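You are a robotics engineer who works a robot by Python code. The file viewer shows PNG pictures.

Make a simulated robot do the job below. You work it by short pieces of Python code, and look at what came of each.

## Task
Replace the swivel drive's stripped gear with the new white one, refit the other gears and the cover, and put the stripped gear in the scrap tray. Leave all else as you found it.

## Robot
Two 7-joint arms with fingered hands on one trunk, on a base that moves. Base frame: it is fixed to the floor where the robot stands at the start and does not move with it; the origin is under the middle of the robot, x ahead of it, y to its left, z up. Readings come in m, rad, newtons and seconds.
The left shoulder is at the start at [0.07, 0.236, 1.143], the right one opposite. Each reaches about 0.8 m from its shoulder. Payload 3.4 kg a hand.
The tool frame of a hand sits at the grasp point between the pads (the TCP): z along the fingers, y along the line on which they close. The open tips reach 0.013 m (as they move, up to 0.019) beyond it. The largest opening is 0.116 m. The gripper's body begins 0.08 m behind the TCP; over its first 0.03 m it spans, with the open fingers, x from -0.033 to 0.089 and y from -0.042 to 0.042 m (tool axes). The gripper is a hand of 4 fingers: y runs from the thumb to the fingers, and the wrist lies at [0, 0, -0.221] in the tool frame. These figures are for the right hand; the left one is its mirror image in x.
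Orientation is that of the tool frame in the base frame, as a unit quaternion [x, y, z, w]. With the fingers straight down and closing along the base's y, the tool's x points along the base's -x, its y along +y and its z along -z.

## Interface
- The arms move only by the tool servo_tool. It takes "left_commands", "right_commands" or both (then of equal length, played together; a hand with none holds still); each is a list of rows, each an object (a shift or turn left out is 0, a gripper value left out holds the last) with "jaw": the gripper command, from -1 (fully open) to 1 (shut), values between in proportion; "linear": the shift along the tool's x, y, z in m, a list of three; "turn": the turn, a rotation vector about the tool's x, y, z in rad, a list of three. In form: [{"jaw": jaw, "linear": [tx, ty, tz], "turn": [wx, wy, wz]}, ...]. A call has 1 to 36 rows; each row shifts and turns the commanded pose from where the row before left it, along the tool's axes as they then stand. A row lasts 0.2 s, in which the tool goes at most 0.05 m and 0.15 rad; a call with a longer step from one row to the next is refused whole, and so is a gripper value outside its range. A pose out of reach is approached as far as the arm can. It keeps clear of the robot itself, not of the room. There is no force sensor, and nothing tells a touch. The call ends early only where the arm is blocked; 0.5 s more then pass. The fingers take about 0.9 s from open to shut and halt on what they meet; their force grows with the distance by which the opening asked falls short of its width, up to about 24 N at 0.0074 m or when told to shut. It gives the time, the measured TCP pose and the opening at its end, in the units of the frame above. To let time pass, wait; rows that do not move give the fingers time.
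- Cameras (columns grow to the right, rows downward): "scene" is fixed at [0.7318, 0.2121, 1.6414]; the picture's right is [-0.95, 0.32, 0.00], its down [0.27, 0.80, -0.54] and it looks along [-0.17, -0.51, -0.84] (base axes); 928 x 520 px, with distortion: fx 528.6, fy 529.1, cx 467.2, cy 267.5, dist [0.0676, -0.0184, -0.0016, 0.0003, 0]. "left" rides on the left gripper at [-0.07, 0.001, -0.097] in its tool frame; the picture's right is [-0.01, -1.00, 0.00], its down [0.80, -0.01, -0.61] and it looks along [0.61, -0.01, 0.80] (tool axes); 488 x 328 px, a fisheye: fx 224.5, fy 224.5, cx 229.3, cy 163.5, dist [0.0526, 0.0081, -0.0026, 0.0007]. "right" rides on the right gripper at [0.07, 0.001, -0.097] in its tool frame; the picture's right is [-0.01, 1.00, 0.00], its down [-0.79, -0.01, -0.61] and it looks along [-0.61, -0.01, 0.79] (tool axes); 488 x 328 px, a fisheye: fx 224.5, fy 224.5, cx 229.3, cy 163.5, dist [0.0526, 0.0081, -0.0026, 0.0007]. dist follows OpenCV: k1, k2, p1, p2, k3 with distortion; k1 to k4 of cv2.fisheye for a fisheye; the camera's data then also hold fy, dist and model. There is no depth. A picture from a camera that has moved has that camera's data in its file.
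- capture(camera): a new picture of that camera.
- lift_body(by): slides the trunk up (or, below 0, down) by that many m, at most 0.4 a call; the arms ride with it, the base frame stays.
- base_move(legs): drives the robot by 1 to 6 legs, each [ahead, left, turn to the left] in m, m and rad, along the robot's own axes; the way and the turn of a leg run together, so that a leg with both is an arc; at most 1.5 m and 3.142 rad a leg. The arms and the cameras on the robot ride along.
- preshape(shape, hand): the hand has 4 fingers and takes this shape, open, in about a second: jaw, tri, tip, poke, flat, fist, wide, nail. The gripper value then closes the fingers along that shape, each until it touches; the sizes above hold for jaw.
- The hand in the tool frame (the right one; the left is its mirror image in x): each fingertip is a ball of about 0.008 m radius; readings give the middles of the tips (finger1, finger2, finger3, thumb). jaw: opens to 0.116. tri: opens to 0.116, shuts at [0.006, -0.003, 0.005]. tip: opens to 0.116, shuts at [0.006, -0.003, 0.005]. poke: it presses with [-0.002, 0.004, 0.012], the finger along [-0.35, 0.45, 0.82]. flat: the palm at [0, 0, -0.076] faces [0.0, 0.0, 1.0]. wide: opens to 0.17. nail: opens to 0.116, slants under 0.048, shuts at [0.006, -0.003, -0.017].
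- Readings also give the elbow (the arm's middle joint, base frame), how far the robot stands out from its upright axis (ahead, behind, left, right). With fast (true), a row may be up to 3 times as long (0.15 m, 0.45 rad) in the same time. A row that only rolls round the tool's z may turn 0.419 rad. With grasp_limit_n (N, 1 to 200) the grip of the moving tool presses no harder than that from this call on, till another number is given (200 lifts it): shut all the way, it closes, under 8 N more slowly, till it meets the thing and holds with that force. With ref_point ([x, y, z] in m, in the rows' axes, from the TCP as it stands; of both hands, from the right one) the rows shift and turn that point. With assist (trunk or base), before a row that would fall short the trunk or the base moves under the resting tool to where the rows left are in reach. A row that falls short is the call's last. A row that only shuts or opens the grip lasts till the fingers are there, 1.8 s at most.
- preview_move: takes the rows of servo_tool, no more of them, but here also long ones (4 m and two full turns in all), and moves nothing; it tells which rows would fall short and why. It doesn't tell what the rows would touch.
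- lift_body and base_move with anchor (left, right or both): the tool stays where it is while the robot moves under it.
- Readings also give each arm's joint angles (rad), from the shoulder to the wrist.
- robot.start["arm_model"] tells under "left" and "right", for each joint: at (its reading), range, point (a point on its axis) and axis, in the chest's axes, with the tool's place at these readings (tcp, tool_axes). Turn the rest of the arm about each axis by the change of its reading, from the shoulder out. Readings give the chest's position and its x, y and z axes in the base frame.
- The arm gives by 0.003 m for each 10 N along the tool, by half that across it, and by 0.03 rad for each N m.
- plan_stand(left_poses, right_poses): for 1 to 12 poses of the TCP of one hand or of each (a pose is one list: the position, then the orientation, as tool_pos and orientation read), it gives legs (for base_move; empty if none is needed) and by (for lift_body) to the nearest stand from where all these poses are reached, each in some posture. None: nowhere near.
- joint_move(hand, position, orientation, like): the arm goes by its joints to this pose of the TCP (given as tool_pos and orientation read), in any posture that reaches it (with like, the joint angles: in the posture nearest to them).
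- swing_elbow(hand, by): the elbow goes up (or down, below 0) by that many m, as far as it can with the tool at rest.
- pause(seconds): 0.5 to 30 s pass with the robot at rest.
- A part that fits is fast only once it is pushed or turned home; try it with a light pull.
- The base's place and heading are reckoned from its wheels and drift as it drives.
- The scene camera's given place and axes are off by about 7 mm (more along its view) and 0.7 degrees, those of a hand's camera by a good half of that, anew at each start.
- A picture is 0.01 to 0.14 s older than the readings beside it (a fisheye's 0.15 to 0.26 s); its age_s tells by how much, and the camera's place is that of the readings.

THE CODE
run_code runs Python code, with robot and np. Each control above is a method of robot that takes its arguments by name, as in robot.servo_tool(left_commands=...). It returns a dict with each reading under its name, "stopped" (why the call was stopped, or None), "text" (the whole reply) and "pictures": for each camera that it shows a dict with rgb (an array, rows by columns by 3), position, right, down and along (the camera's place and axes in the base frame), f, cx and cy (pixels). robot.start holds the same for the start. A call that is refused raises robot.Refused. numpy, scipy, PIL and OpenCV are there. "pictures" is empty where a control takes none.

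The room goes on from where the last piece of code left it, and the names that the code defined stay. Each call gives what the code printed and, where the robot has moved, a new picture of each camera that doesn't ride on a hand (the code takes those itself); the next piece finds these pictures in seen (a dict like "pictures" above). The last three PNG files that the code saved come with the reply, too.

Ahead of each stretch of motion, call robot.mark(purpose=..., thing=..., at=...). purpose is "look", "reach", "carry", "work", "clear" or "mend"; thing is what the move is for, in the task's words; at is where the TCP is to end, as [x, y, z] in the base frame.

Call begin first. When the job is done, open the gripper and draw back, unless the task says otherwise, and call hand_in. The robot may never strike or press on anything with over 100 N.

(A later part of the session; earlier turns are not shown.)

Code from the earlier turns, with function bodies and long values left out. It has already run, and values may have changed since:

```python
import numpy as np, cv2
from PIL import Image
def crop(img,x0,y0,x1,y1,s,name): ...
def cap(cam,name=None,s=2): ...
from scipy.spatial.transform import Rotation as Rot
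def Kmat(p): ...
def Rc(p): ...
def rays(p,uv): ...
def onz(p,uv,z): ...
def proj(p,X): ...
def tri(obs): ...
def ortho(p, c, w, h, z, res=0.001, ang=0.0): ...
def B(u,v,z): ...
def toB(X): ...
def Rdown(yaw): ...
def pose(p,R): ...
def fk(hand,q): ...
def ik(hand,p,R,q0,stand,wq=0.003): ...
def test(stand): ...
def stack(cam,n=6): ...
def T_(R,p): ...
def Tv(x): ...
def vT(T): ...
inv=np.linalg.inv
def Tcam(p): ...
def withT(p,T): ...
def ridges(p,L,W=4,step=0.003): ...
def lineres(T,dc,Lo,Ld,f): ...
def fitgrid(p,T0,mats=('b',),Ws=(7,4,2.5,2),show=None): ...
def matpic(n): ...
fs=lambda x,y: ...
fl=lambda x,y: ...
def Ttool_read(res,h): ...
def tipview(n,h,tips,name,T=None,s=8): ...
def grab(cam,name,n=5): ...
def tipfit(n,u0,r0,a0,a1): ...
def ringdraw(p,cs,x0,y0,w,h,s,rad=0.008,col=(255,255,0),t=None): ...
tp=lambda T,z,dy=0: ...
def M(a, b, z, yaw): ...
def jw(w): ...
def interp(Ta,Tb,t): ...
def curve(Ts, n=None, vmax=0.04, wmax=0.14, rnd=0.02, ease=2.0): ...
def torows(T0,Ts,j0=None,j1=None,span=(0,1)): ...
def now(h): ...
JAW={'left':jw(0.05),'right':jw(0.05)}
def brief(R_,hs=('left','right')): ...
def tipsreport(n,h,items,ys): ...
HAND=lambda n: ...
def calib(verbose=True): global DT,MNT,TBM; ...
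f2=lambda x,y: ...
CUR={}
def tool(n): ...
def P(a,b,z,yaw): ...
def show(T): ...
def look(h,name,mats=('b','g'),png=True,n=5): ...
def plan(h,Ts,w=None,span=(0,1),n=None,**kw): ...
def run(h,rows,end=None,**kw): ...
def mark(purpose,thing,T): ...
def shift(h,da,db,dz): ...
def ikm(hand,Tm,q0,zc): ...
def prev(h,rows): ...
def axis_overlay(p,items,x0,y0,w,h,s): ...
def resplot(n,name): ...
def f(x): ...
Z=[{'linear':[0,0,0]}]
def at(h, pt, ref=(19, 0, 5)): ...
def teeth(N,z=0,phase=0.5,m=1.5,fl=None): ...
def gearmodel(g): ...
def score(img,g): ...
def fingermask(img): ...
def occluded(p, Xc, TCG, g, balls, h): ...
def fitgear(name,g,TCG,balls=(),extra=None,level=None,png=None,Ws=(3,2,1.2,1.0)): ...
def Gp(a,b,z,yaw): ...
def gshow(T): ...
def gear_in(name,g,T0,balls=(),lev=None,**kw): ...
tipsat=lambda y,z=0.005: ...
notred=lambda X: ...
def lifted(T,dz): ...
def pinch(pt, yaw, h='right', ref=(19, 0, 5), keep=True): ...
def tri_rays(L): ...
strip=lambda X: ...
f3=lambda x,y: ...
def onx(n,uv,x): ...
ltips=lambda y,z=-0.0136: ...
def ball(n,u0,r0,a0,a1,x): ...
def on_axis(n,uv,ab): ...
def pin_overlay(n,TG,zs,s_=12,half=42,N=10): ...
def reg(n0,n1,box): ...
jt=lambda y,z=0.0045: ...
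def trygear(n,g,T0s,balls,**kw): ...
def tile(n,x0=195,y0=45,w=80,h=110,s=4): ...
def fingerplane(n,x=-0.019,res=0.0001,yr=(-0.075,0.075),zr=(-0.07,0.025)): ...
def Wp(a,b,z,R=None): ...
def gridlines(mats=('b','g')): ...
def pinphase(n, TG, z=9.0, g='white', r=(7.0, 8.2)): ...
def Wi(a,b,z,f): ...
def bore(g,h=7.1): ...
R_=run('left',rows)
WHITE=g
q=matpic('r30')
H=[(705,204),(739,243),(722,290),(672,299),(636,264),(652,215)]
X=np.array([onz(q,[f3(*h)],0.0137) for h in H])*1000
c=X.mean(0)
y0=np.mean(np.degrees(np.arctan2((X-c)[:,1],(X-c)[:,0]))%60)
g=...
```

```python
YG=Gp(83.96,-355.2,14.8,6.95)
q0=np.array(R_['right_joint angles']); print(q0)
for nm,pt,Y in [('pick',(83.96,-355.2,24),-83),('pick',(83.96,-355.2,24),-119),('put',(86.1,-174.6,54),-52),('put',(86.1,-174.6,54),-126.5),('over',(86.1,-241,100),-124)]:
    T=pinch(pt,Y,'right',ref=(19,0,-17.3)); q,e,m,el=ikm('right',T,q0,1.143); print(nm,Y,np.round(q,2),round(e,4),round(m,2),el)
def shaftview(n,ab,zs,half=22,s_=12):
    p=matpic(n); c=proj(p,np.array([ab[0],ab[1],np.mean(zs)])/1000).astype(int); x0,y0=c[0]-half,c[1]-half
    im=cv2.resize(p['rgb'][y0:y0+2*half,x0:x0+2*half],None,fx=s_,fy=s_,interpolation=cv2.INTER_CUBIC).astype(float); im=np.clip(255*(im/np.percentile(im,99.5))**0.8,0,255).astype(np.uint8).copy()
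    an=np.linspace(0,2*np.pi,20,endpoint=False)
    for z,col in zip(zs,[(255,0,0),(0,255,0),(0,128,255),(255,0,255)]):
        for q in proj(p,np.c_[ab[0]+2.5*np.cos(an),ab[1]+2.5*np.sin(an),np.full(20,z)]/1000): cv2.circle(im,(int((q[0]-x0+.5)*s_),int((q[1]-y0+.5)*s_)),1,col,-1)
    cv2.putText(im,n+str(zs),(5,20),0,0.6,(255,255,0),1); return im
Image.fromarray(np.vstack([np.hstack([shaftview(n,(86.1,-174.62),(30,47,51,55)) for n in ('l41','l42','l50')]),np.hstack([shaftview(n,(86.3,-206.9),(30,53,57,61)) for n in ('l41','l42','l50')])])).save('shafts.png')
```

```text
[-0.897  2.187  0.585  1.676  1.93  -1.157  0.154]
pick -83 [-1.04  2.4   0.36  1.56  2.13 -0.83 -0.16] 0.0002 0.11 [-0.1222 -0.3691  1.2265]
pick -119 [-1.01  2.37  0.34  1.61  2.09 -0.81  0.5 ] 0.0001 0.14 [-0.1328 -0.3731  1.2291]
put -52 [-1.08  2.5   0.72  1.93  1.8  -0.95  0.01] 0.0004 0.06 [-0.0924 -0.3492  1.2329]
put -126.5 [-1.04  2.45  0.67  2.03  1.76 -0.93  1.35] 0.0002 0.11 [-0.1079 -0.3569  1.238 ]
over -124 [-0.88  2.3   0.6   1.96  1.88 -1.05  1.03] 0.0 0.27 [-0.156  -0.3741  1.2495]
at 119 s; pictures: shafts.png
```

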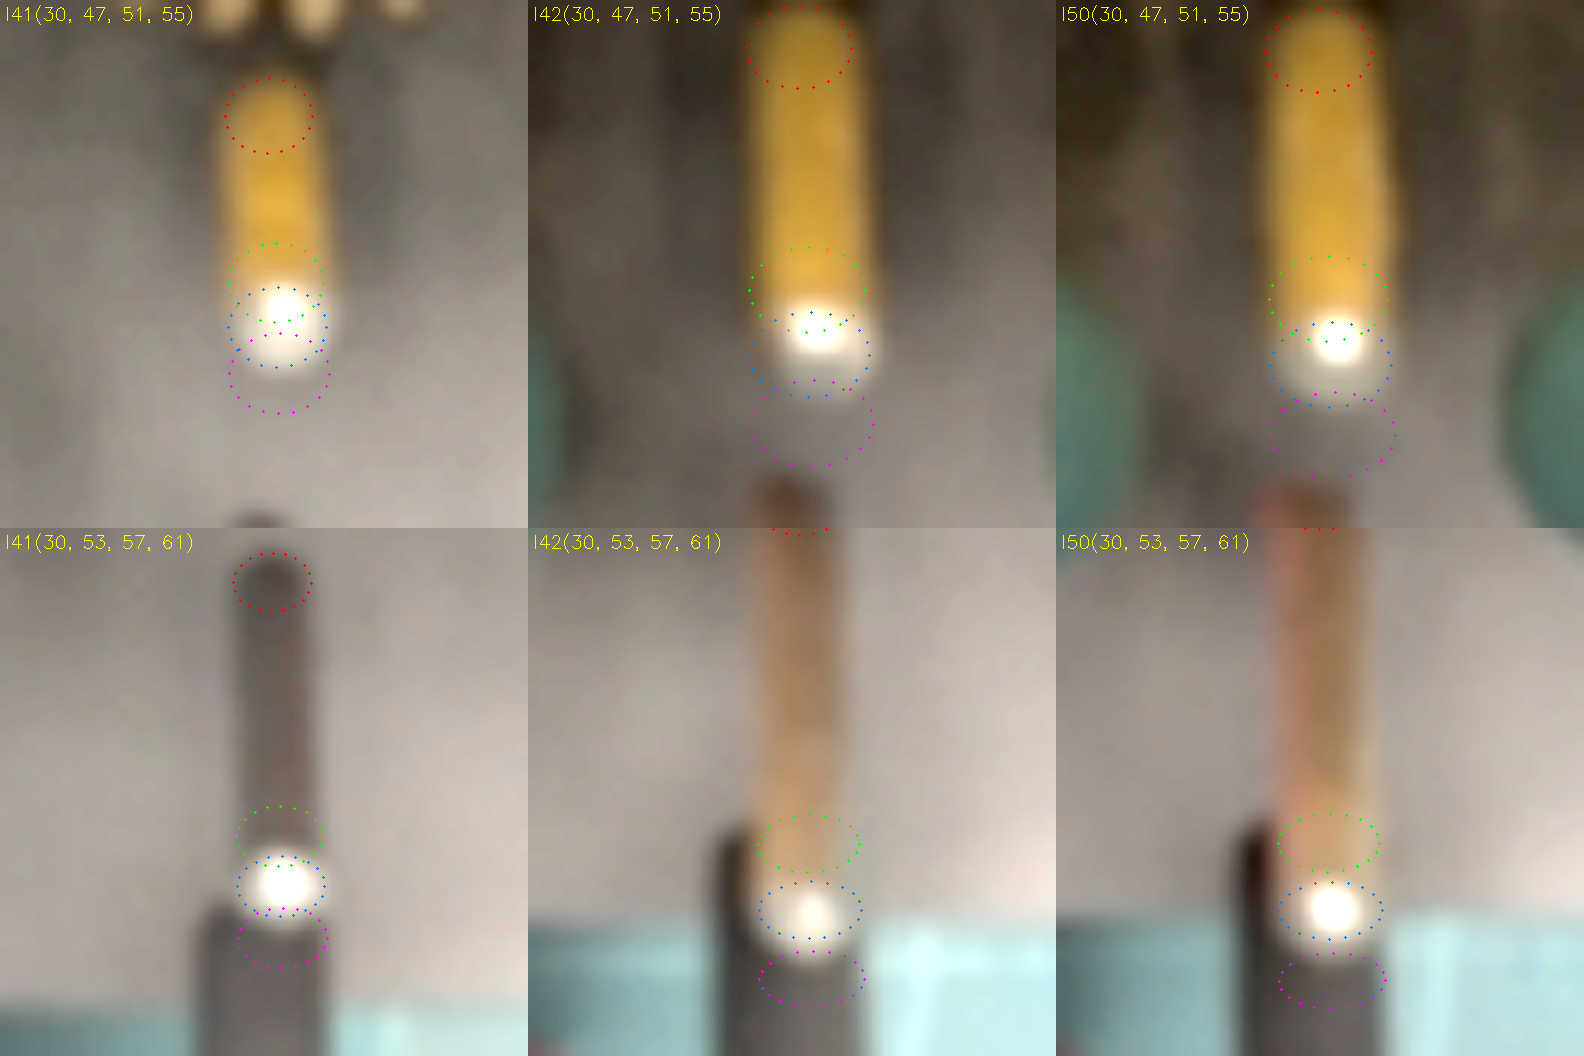

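```python
def run2(rl,rr,**kw):
    n=max(len(rl),len(rr)); rl=rl+Z*(n-len(rl)); rr=rr+Z*(n-len(rr))
    R_=robot.servo_tool(left_commands=rl,right_commands=rr,**kw)
    for h,rows in (('left',rl),('right',rr)):
        for r_ in rows:
            CUR[h]=CUR[h]@Tv(np.r_[r_.get('linear',[0,0,0]),r_.get('turn',[0,0,0])])
            if 'jaw' in r_: JAW[h]=r_['jaw']
    brief(R_)
    if 'short' in R_['text'] or R_['stopped']: print(R_['text'])
    return R_
G1=pinch((83.96,-355.2,14.8+9.3+5),-119.05,'right',ref=(19,0,-17.3)); print(show(G1))
LW=pinch((83.74,95.69,7+9.3+30),89.8,'left',ref=(-19,0,-17.4))
rl=plan('left',[shift('left',0,0,36),shift('left',0,105,38),LW],w=0.021,span=(0.1,0.6),vmax=0.04,rnd=0.014,ease=2.5)
JAWr=JAW['right']; JAW['right']=-1.0
up_=G1.copy(); up_[2,3]=0.05
rr=plan('right',[up_,G1],w=0.021,span=(0,0.5),n=10,rnd=0.01,ease=3)+Z*2
JAW['right']=JAWr
print(len(rl),len(rr)); ok=prev('left',rl)&prev('right',rr)
if ok:
    mark('reach','yellow gear',lifted(G1,-5))
    R_=robot.preshape(shape='nail',hand='right'); JAW['right']=-1.0
    R_=run2(rl,rr)
    look('right','r31')
    g=gear_in('r31','yellow',YG,tipsat(0.0185,-0.0173),lev=0.7); print(np.round((inv(tool('r31'))@g)[:3,3]*1000,2))
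```

```text
pos [  74.68 -371.7    11.72] yaw -119.05 tilt(a,b) -0.19 0.38
10 12
preview: every row is in reach
preview: every row is in reach
t 122.2 stopped None
left tcp(mat mm) [82.1 77.7 29.7] w 0.0206 q [1.293, 0.595, -1.634, 2.197, -1.89, 1.536, 1.993] elbow [0.197  0.3426 1.0762]
   tips [[-0.0186, 0.0179, -0.0165], [0.0195, 0.0187, -0.0176], [0.0184, -0.0189, -0.0172], [-0.0188, -0.0189, -0.0172]]
right tcp(mat mm) [  72.8 -369.7   12.1] w 0.0207 q [-1.04, 2.248, 0.478, 1.646, 1.923, -0.918, 0.585] elbow [-0.1572 -0.3861  1.2131]
   tips [[0.019, 0.019, -0.0173], [-0.0188, 0.0187, -0.0182], [-0.0188, -0.0193, -0.0185], [0.019, -0.0168, -0.017]]
r31 n 256 rms 0.15 | grid pos [  73.64 -371.1    11.69] yaw -119.24 tilt(a,b) -0.07 0.24 | reading pos [  74.01 -370.35   11.66] yaw -119.30 tilt(a,b) -0.06 0.21
r31 yellow pos [  84.14 -355.29   14.88] yaw 7.06 lean(a,b) -0.06 -0.07 (185, 0.16, array([-0.21, -0.28]))
[18.94  1.43 -3.13]
at 122 s; pictures: scene, r31.png
```

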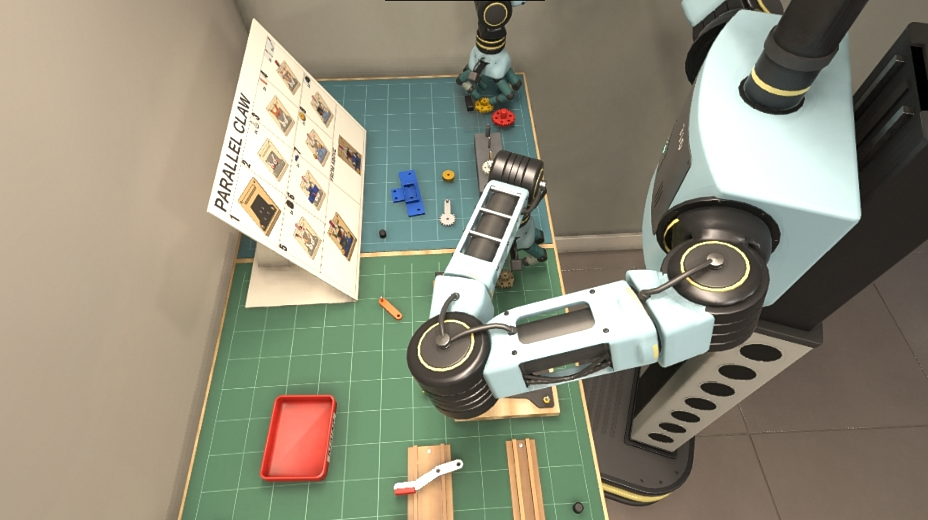

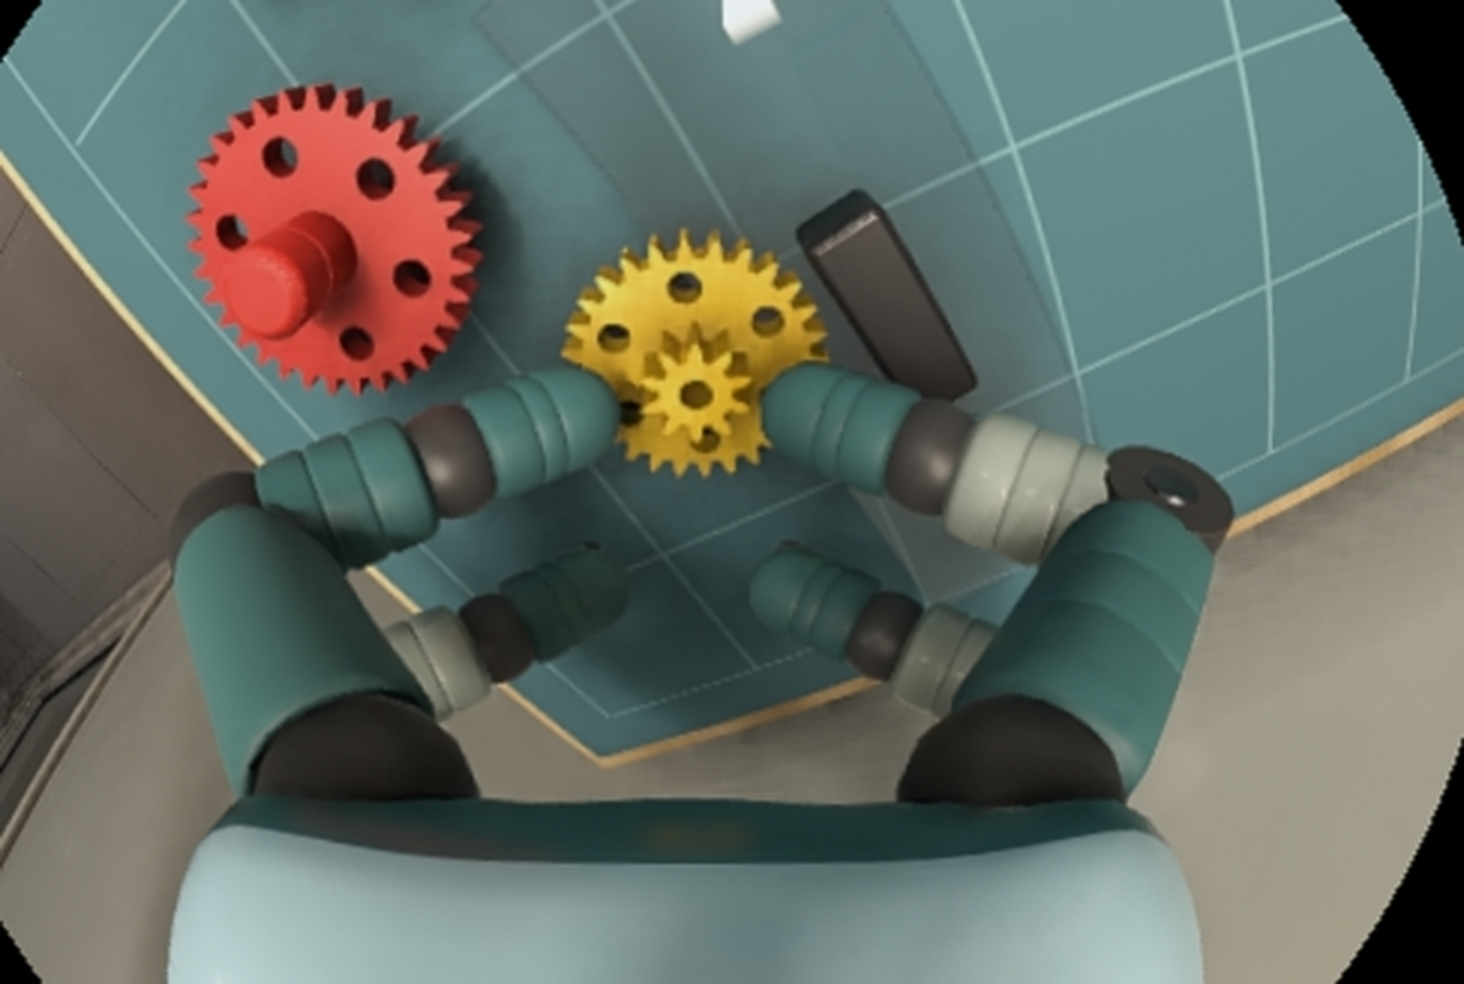

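```python
C0=CUR['right'].copy()
Ts=[C0@Tv(np.array([0,1.0,z,0,0,0])/1000) for z in (1.6,2.8,3.6,5.0,6.3)]
rows=torows(C0,Ts); rows[1]['jaw']=jw(0.0165); rows+=Z*2
R_=run('right',rows)
look('right','r32')
g=gear_in('r32','yellow',g,tipsat(0.0163,-0.0175),lev=2); print(np.round((inv(tool('r32'))@g)[:3,3]*1000,2))
```

```text
t 123.6 stopped None
right tcp(mat mm) [  74.4 -370.2    6.1] w 0.0163 q [-1.063, 2.257, 0.483, 1.632, 1.925, -0.906, 0.581] elbow [-0.1537 -0.3875  1.2102]
   tips [[0.0199, 0.0163, -0.0176], [-0.0189, 0.016, -0.0167], [-0.0192, -0.0158, -0.0174], [0.0186, -0.0168, -0.0174]]
r32 n 238 rms 0.14 | grid pos [  75.1  -371.72    5.85] yaw -119.23 tilt(a,b) -0.03 0.22 | reading pos [  76.06 -370.31    7.01] yaw -119.32 tilt(a,b) 0.07 0.18
r32 yellow pos [  84.06 -355.43   14.46] yaw 7.09 lean(a,b) 0.08 -0.07 (164, 0.19, array([-0.19, -0.21]))
[18.61 -0.15 -8.55]
at 124 s; pictures: scene, r32.png
```

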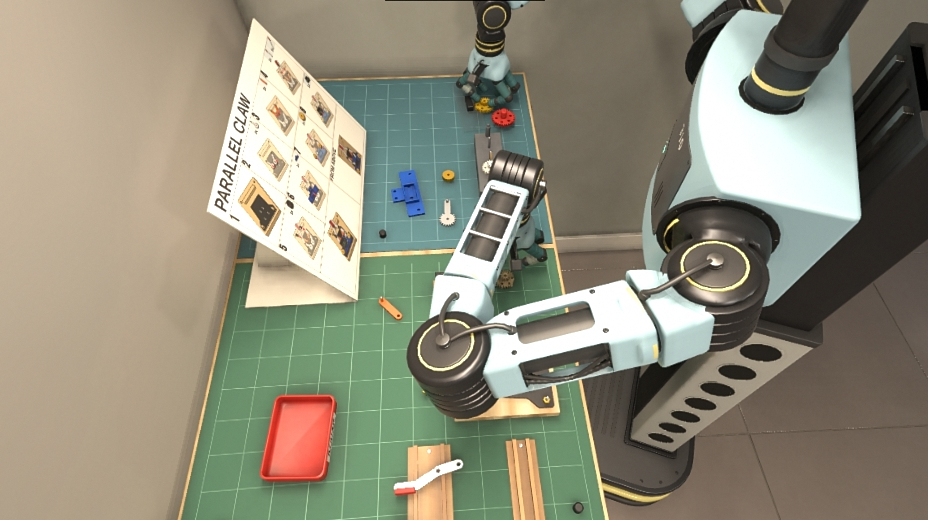

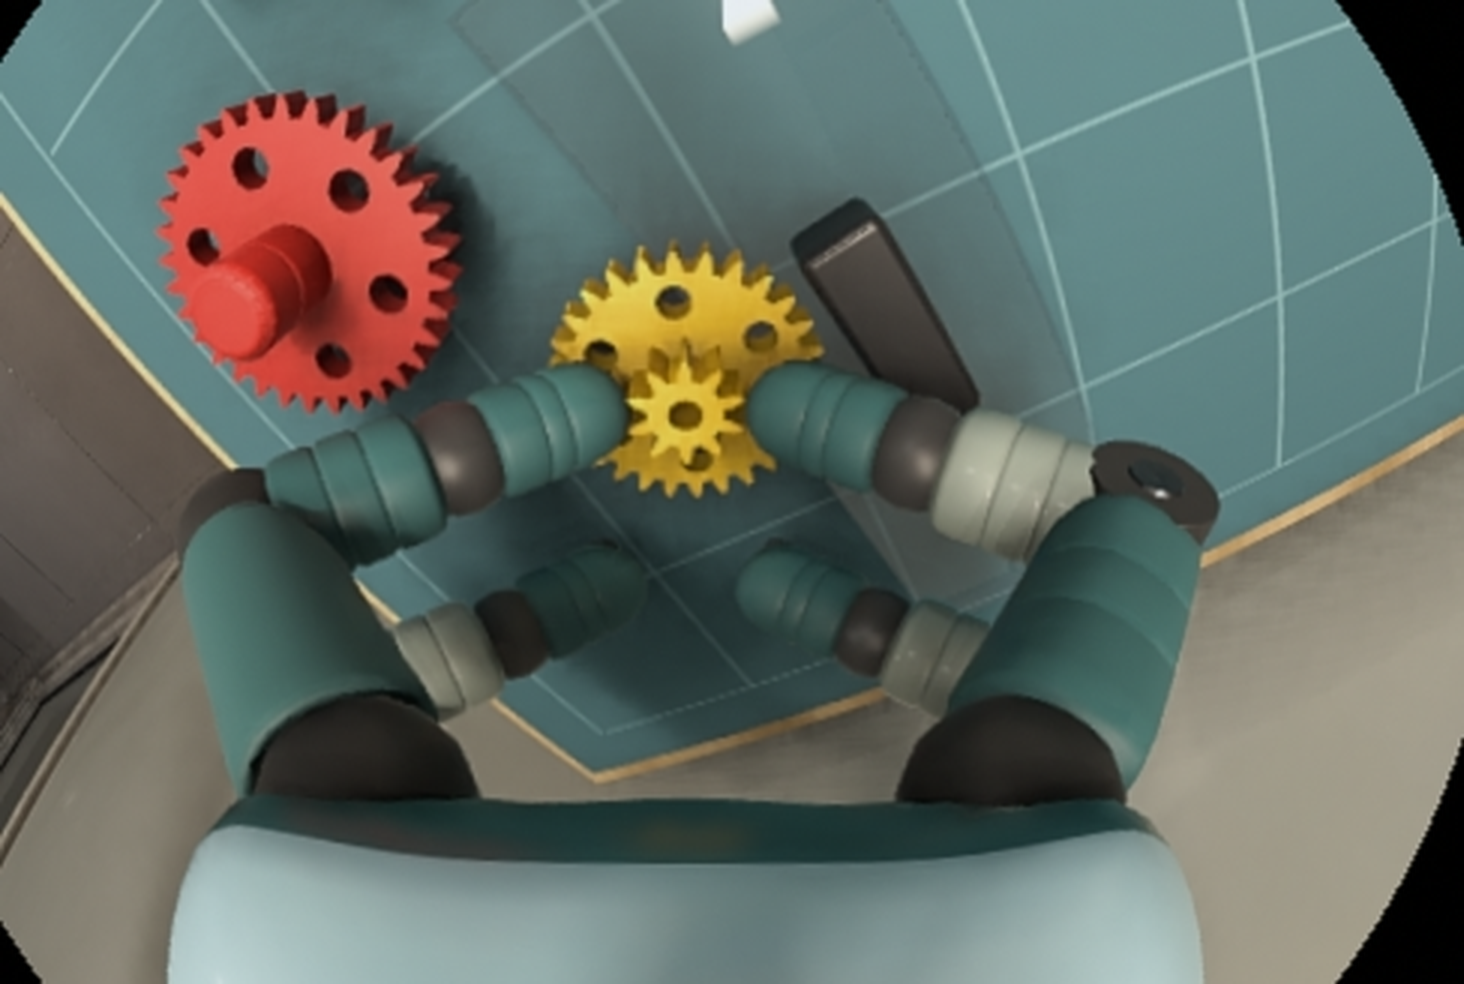

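```python
GT=inv(tool('r32'))@g
def carry_rows(GT):
    y=np.degrees(np.arctan2((CUR['right']@GT)[1,0],(CUR['right']@GT)[0,0])); Y0=Rot.from_matrix(CUR['right'][:3,:3]@np.diag([-1.,1,-1])).as_euler('zyx',degrees=True)[0]
    HV=pinch((86.15,-174.62,53.3+5.5+14.6),Y0-y-0.55,'right',ref=tuple(GT[:3,3]*1000))
    W1=shift('right',0,0,48); W2=interp(CUR['right'],HV,0.35); W2[2,3]=0.081; W3=HV.copy(); W3[2,3]=0.082
    c=curve([CUR['right'],W1,W2,W3,HV],vmax=0.04,rnd=0.012,ease=2.6)
    return HV,c,torows(CUR['right'],c)+Z*2
HV,c,rows=carry_rows(GT); print(show(HV),gshow(HV@GT))
for T in c: print(np.round((T@GT@np.array([0,0,-.0146,1]))[:3]*1000,1),end=' ')
if prev('right',rows+torows(HV,[lifted(HV,-14),lifted(HV,-29)])):
    R_=run('right',[{'jaw':1.0,'linear':[0,0,0.0008]}]+Z*2,grasp_limit_n=5)
    look('right','r33')
    g=gear_in('r33','yellow',g,tipsat(0.0145,-0.018),lev=3); GT=inv(tool('r33'))@g; print(np.round(GT[:3,3]*1000,2))
```

```text
pos [  75.1  -189.57   64.79] yaw -126.87 tilt(a,b) 0.00 0.22 pos [  86.15 -174.62   73.4 ] yaw -0.55 lean(a,b) 0.07 -0.08
[  84.  -355.4    7.5] [  84.  -355.4   30.3] [  84.3 -337.8   55.4] [  84.7 -301.7   70.9] [  85.1 -263.3   75.3] [  85.6 -224.1   75.6] [  86.  -187.6   75.9] [  86.1 -174.8   66.2] [  86.1 -174.6   58.8] preview: every row is in reach
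t 125.1 stopped None
right tcp(mat mm) [  74.2 -370.1    5.4] w 0.0085 q [-1.065, 2.257, 0.482, 1.632, 1.925, -0.904, 0.581] elbow [-0.1526 -0.3855  1.2078]
   tips [[0.0193, 0.0131, -0.0186], [-0.0191, 0.007, -0.0193], [-0.0188, -0.006, -0.0177], [0.0193, -0.0154, -0.0182]]
r33 n 225 rms 0.14 | grid pos [  74.94 -371.69    4.8 ] yaw -119.24 tilt(a,b) -0.02 0.25 | reading pos [  75.95 -369.61    6.12] yaw -119.29 tilt(a,b) -0.03 0.24
r33 yellow pos [  83.88 -354.92   14.38] yaw 6.60 lean(a,b) 0.58 -0.05 (159, 0.16, array([-0.24, -0.22]))
[19.03 -0.41 -9.51]
at 125 s; pictures: scene, r33.png
```

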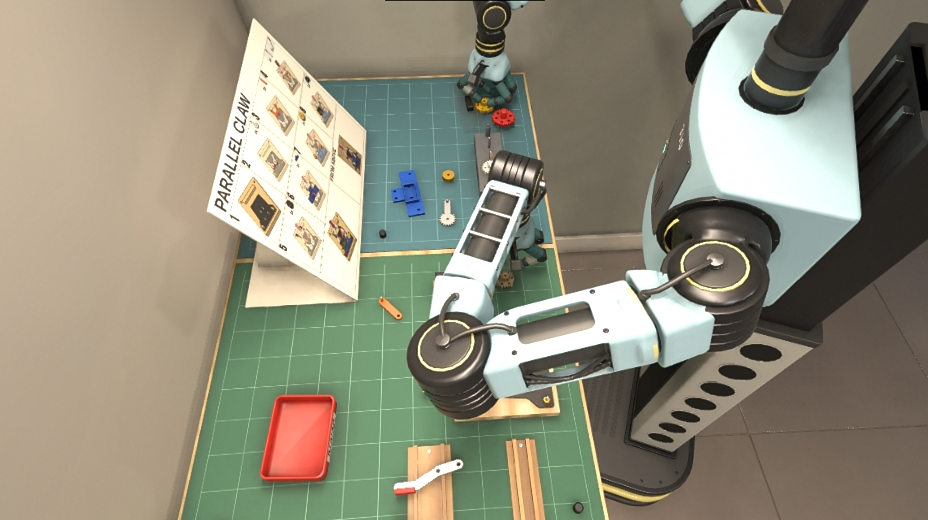

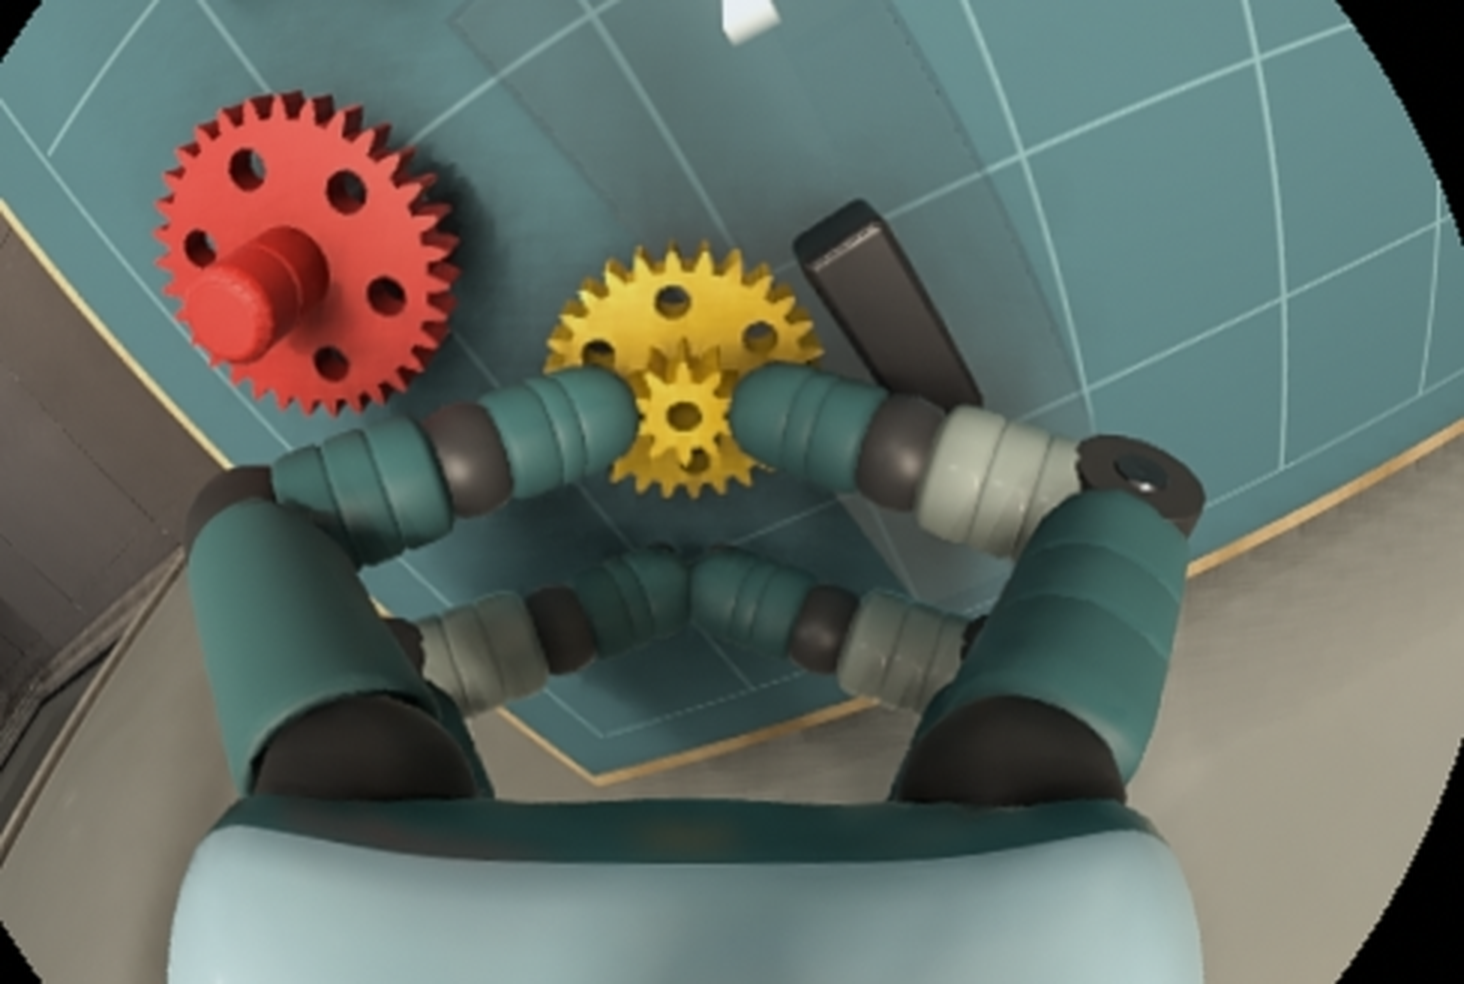

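```python
GT[2,3]=-0.009
HV,c,rows=carry_rows(GT)
mark('carry','yellow gear',lifted(HV,-28))
R_=run('right',rows)
look('right','r34')
g=trygear('r34','yellow',[tool('r34')@GT],tipsat(0.0145,-0.018),lev=6); print(bore(g,14.6))
w_=trygear('r34','white',[WHITE],tipsat(0.0145,-0.018),lev=0.5,extra=lambda X:X[:,1]>0)
```

```text
t 128.0 stopped None
right tcp(mat mm) [  73.8 -189.3   64.9] w 0.0078 q [-0.932, 2.447, 0.661, 2.065, 1.838, -0.963, 1.323] elbow [-0.1218 -0.3539  1.2547]
   tips [[0.0189, 0.0138, -0.017], [-0.0191, 0.007, -0.0193], [-0.0188, -0.006, -0.0177], [0.019, -0.0138, -0.0181]]
r34 n 484 rms 0.12 | grid pos [  75.65 -189.86   64.88] yaw -126.46 tilt(a,b) -0.03 0.24 | reading pos [  75.98 -189.3    64.75] yaw -126.46 tilt(a,b) 0.01 0.23
r34 yellow pos [  87.   -174.4    73.96] yaw -0.24 lean(a,b) 1.65 -0.09 (158, 0.18, array([-0.16, -0.27])) in tool [19.2  -0.08 -9.02]
[  86.5799 -174.3762   59.3612]
r34 white pos [  86.52 -145.96   37.72] yaw 1.47 lean(a,b) 0.01 -0.02 (127, 0.19, array([ 0.08, -0.11])) in tool [ 41.68 -17.26  27.33]
at 128 s; pictures: scene, r34.png
```

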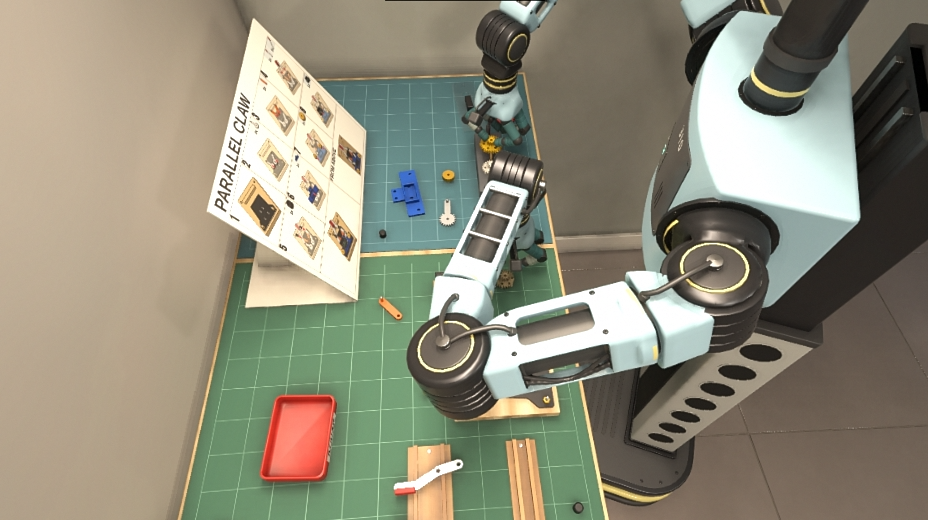

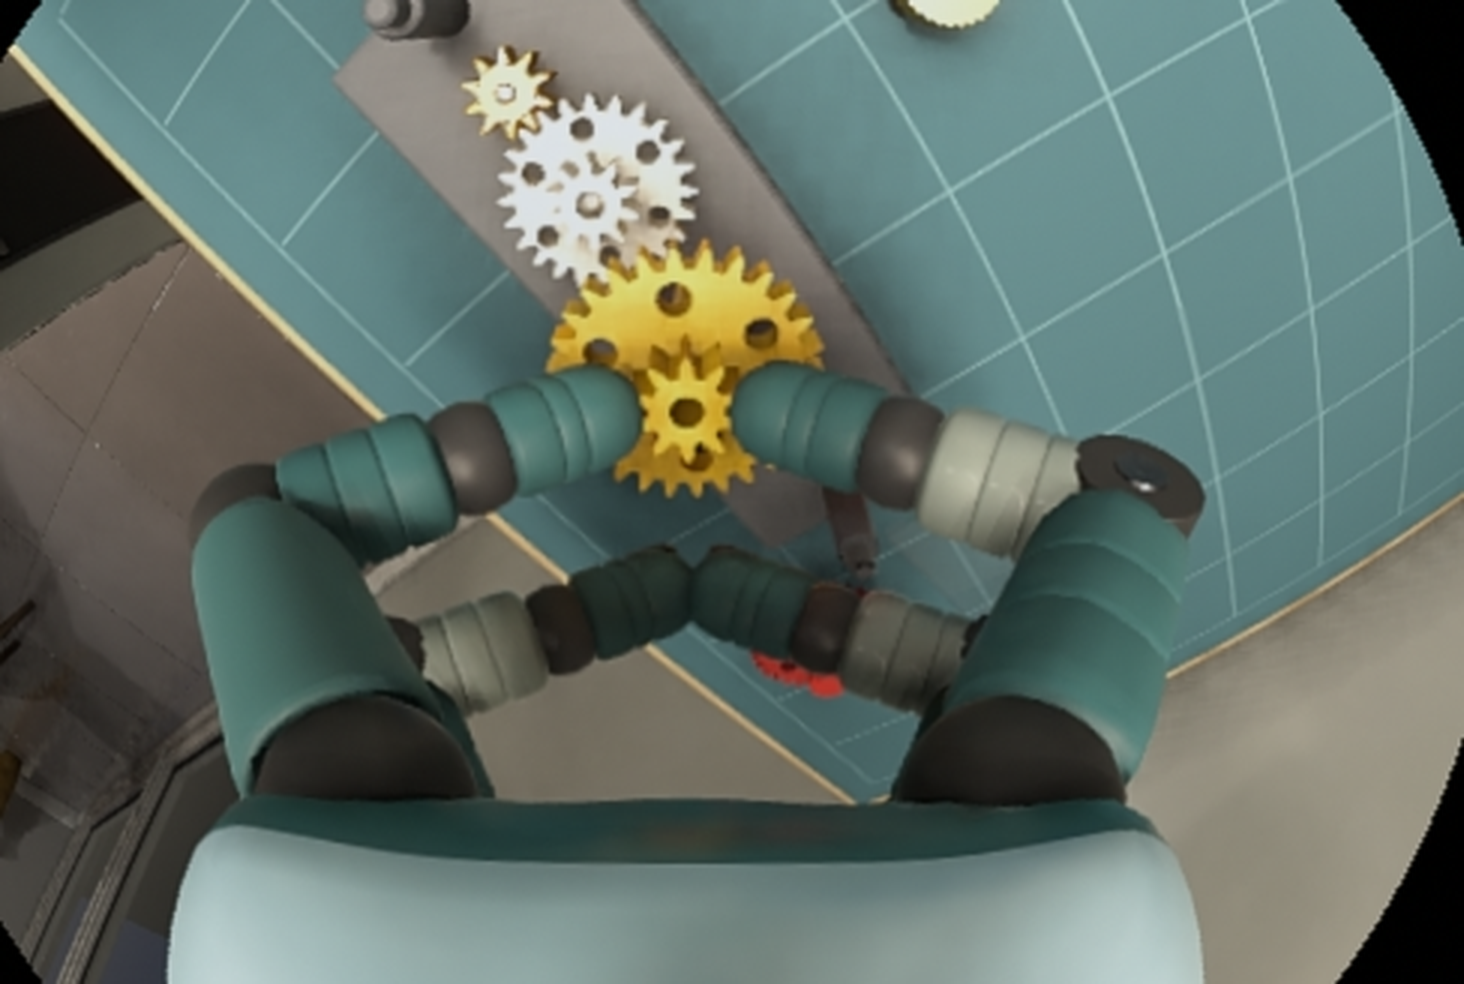

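```python
GT=inv(tool('r34'))@g
rows=torows(CUR['right'],[shift('right',-0.4,-0.25,-2.2),shift('right',-0.45,-0.25,-5),shift('right',-0.45,-0.25,-7.7),shift('right',-0.45,-0.25,-10.5)])+Z
R_=run('right',rows)
look('right','r35')
g=trygear('r35','yellow',[tool('r35')@GT,Gp(86.3,-174.6,44.7,0)],tipsat(0.0145,-0.018),lev=6); print(bore(g,14.6))
```

```text
t 129.2 stopped None
right tcp(mat mm) [  75.  -189.5   52.7] w 0.0078 q [-0.958, 2.459, 0.651, 2.056, 1.815, -0.939, 1.333] elbow [-0.1156 -0.352   1.2527]
   tips [[0.0189, 0.0138, -0.017], [-0.0191, 0.007, -0.0193], [-0.0188, -0.006, -0.0177], [0.019, -0.0138, -0.0181]]
r35 n 462 rms 0.13 | grid pos [  75.1  -190.76   54.95] yaw -126.46 tilt(a,b) -0.07 0.22 | reading pos [  75.9  -189.17   53.3 ] yaw -126.42 tilt(a,b) 0.01 0.29
r35 yellow pos [  86.54 -175.06   63.9 ] yaw -0.24 lean(a,b) 0.57 -1.18 (162, 0.18, array([-0.15, -0.24])) in tool [19.45 -0.16 -8.9 ]
[  86.3923 -174.7559   49.299 ]
at 129 s; pictures: scene, r35.png
```

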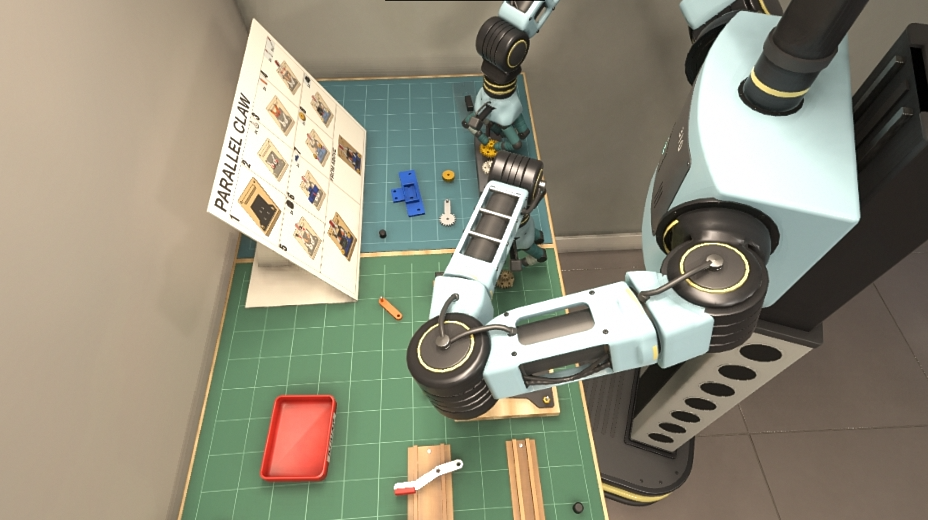

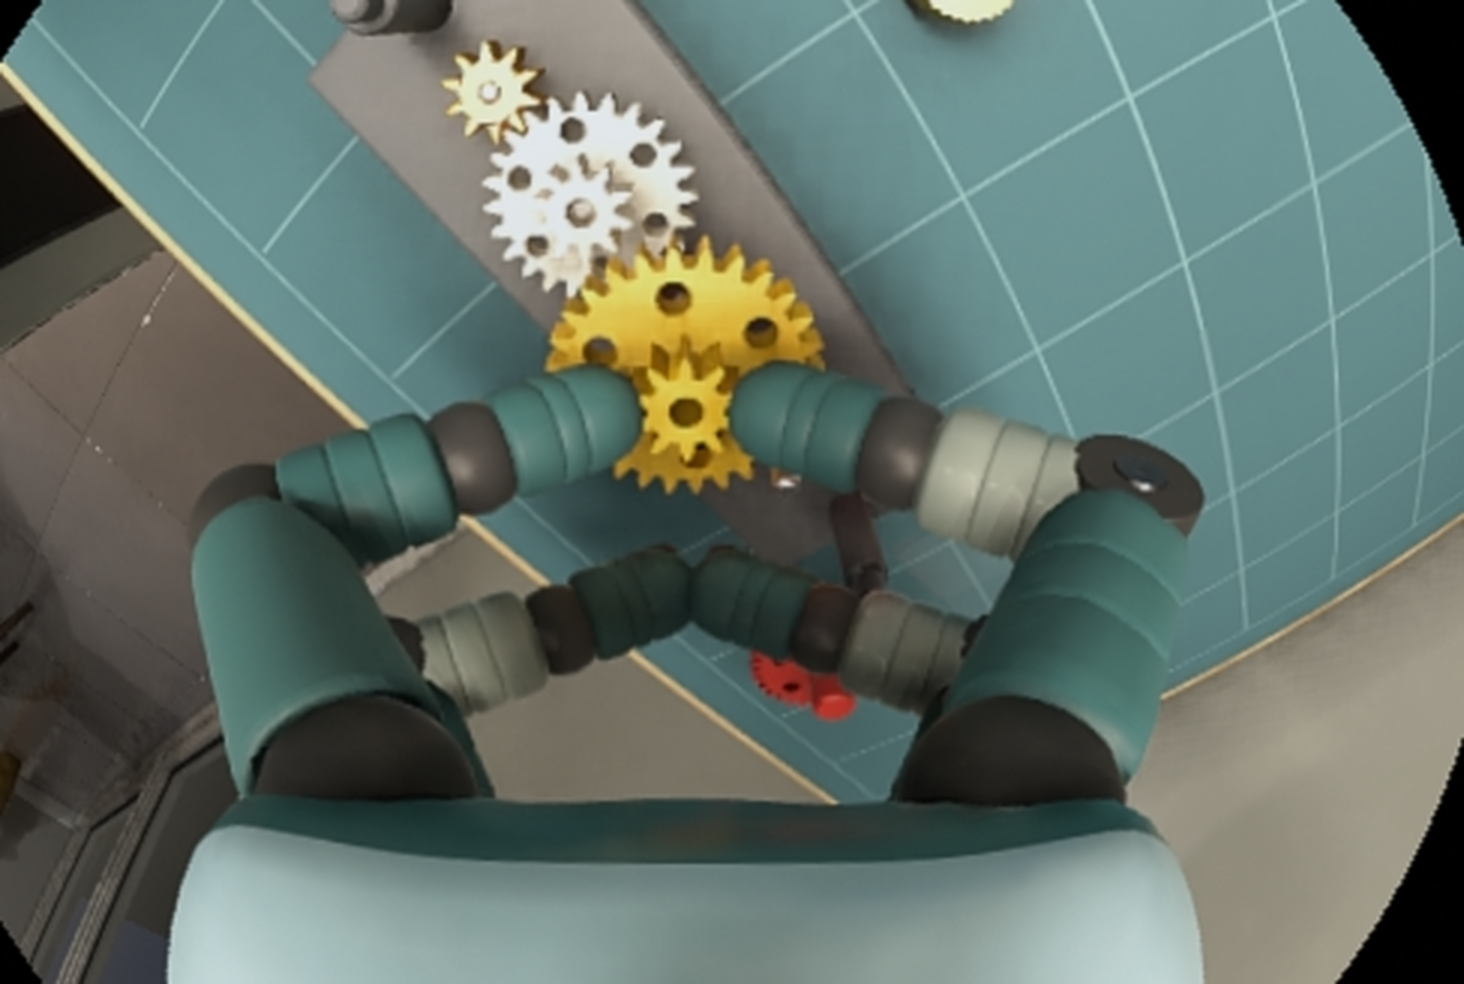

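```python
GT=inv(tool('r35'))@g
rows=torows(CUR['right'],[shift('right',-0.1,0.45,-z) for z in (2.5,6,9.5,13,15.8,17.6)])+Z
R_=run('right',rows)
look('right','r36')
g=trygear('r36','yellow',[tool('r36')@GT,Gp(86.3,-174.6,44.7,0)],tipsat(0.0145,-0.018),lev=3); print(bore(g,14.6))
```

```text
t 130.9 stopped None
right tcp(mat mm) [  74.7 -190.2   35.4] w 0.0078 q [-1.0, 2.482, 0.635, 2.04, 1.782, -0.897, 1.354] elbow [-0.1052 -0.351   1.2428]
   tips [[0.0189, 0.0138, -0.017], [-0.0191, 0.007, -0.0193], [-0.0188, -0.006, -0.0177], [0.019, -0.0138, -0.0181]]
r36 n 423 rms 0.13 | grid pos [  75.26 -189.96   36.51] yaw -126.48 tilt(a,b) -0.06 0.21 | reading pos [  75.74 -189.09   36.16] yaw -126.49 tilt(a,b) -0.07 0.18
r36 yellow pos [  86.62 -174.39   45.63] yaw -0.31 lean(a,b) 1.24 0.17 (159, 0.19, array([-0.09, -0.28])) in tool [19.3  -0.16 -9.07]
[  86.3016 -174.4313   31.0346]
at 131 s; pictures: scene, r36.png
```

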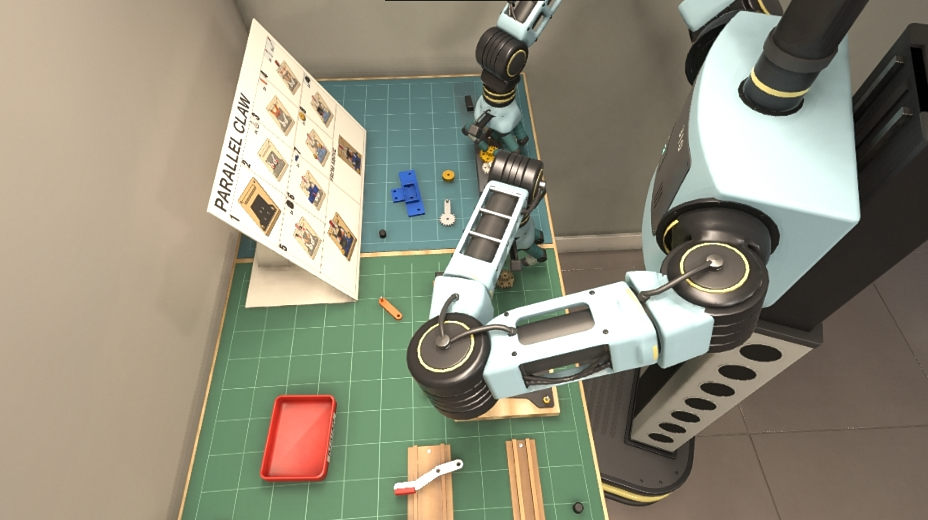

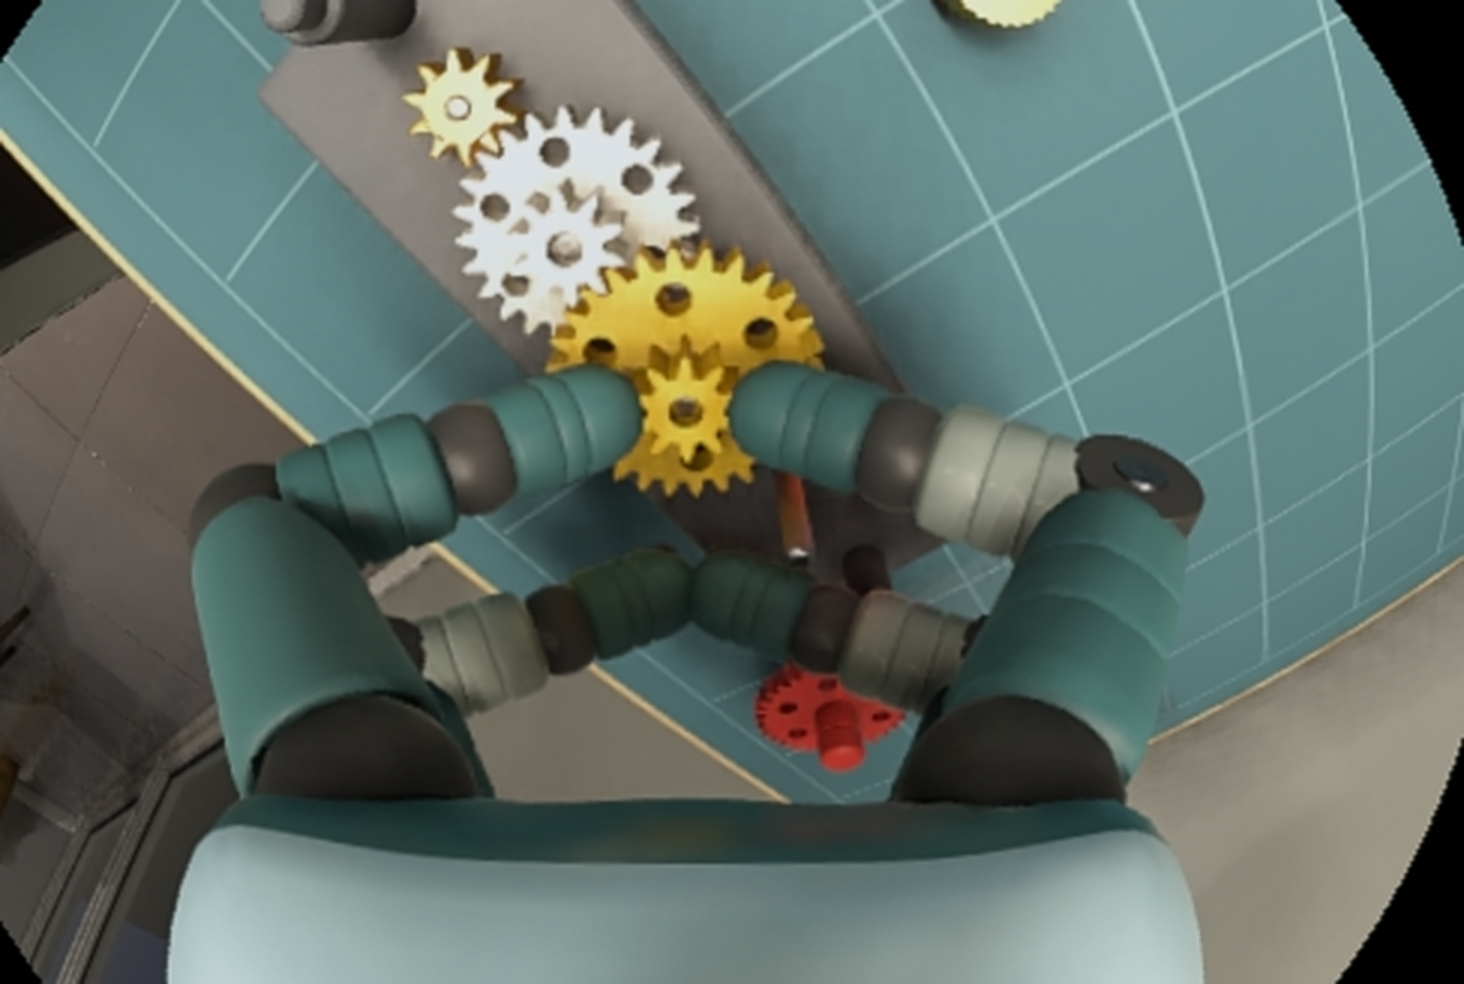

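```python
RG=trygear('r32','red',[Gp(45.5,-305,19.85,11+60*k) for k in range(3)],tipsat(0.0165,-0.0175),lev=0.7)
RHV=pinch((RG[0,3]*1000,RG[1,3]*1000,47),-90.2,'right',ref=(19,0,5)); print(show(RHV))
rel=[{'linear':[0,0,0.0005],'jaw':jw(0.023)}]+Z
C0=CUR['right']@Tv(np.array([0,0,0.0005,0,0,0]))
W1=lifted(C0,36); W2=interp(C0,RHV,0.62); W2[2,3]=0.072
c=curve([C0,W1,W2,RHV],vmax=0.04,rnd=0.012,ease=2.5)
for T in c: print(np.round(T[:3,3]*1000,1),end=' ')
rows=torows(C0,c)
if prev('right',rel+rows):
    mark('clear','yellow gear',W1)
    R_=run('right',rel)
    mark('reach','red gear',lifted(RHV,-29.5))
    R_=run('right',rows)
    R_=robot.preshape(shape='jaw',hand='right'); JAW['right']=-1.0
    look('right','r37')
    RG=gear_in('r37','red',RG,(),lev=0.7)
```

```text
r32 red pos [  45.75 -304.62   20.34] yaw 10.56 lean(a,b) 0.45 0.04 (283, 0.2, array([-0.44,  0.  ])) in tool [ 44.27 -58.41 -14.22]
pos [  45.7  -323.63   51.96] yaw -90.20 tilt(a,b) -0.18 0.13
[  75.3 -190.    43.9] [  75.  -190.9   66.3] [  69.9 -214.4   72. ] [  63.4 -243.6   72. ] [  57.  -272.7   71.1] [  50.8 -300.4   61.1] [  47.  -317.8   54.2] [  45.7 -323.6   52. ] preview: every row is in reach
t 132.3 stopped None
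right tcp(mat mm) [  75.2 -188.9   34.8] w 0.0228 q [-1.002, 2.482, 0.635, 2.04, 1.78, -0.897, 1.354] elbow [-0.1052 -0.351   1.2428]
   tips [[0.0189, 0.018, -0.0182], [-0.0197, 0.0177, -0.0192], [-0.019, -0.0167, -0.0188], [0.0183, -0.0193, -0.0178]]
t 135.1 stopped None
right tcp(mat mm) [  43.7 -321.8   50.8] w 0.0229 q [-0.888, 2.091, 0.531, 1.932, 1.747, -1.073, 0.293] elbow [-0.2034 -0.3974  1.2143]
   tips [[0.0195, 0.0188, -0.0173], [-0.0193, 0.0201, -0.0189], [-0.019, -0.021, -0.0176], [0.0183, -0.0193, -0.0178]]
r37 n 475 rms 0.17 | grid pos [  46.04 -323.35   50.87] yaw -90.16 tilt(a,b) -0.08 0.05 | reading pos [  46.22 -321.72   49.97] yaw -90.18 tilt(a,b) -0.04 0.01
r37 red pos [  46.29 -304.87   20.32] yaw 10.55 lean(a,b) 0.04 0.22 (305, 0.17, array([-0.23,  0.03]))
at 136 s; pictures: scene, r37.png
```

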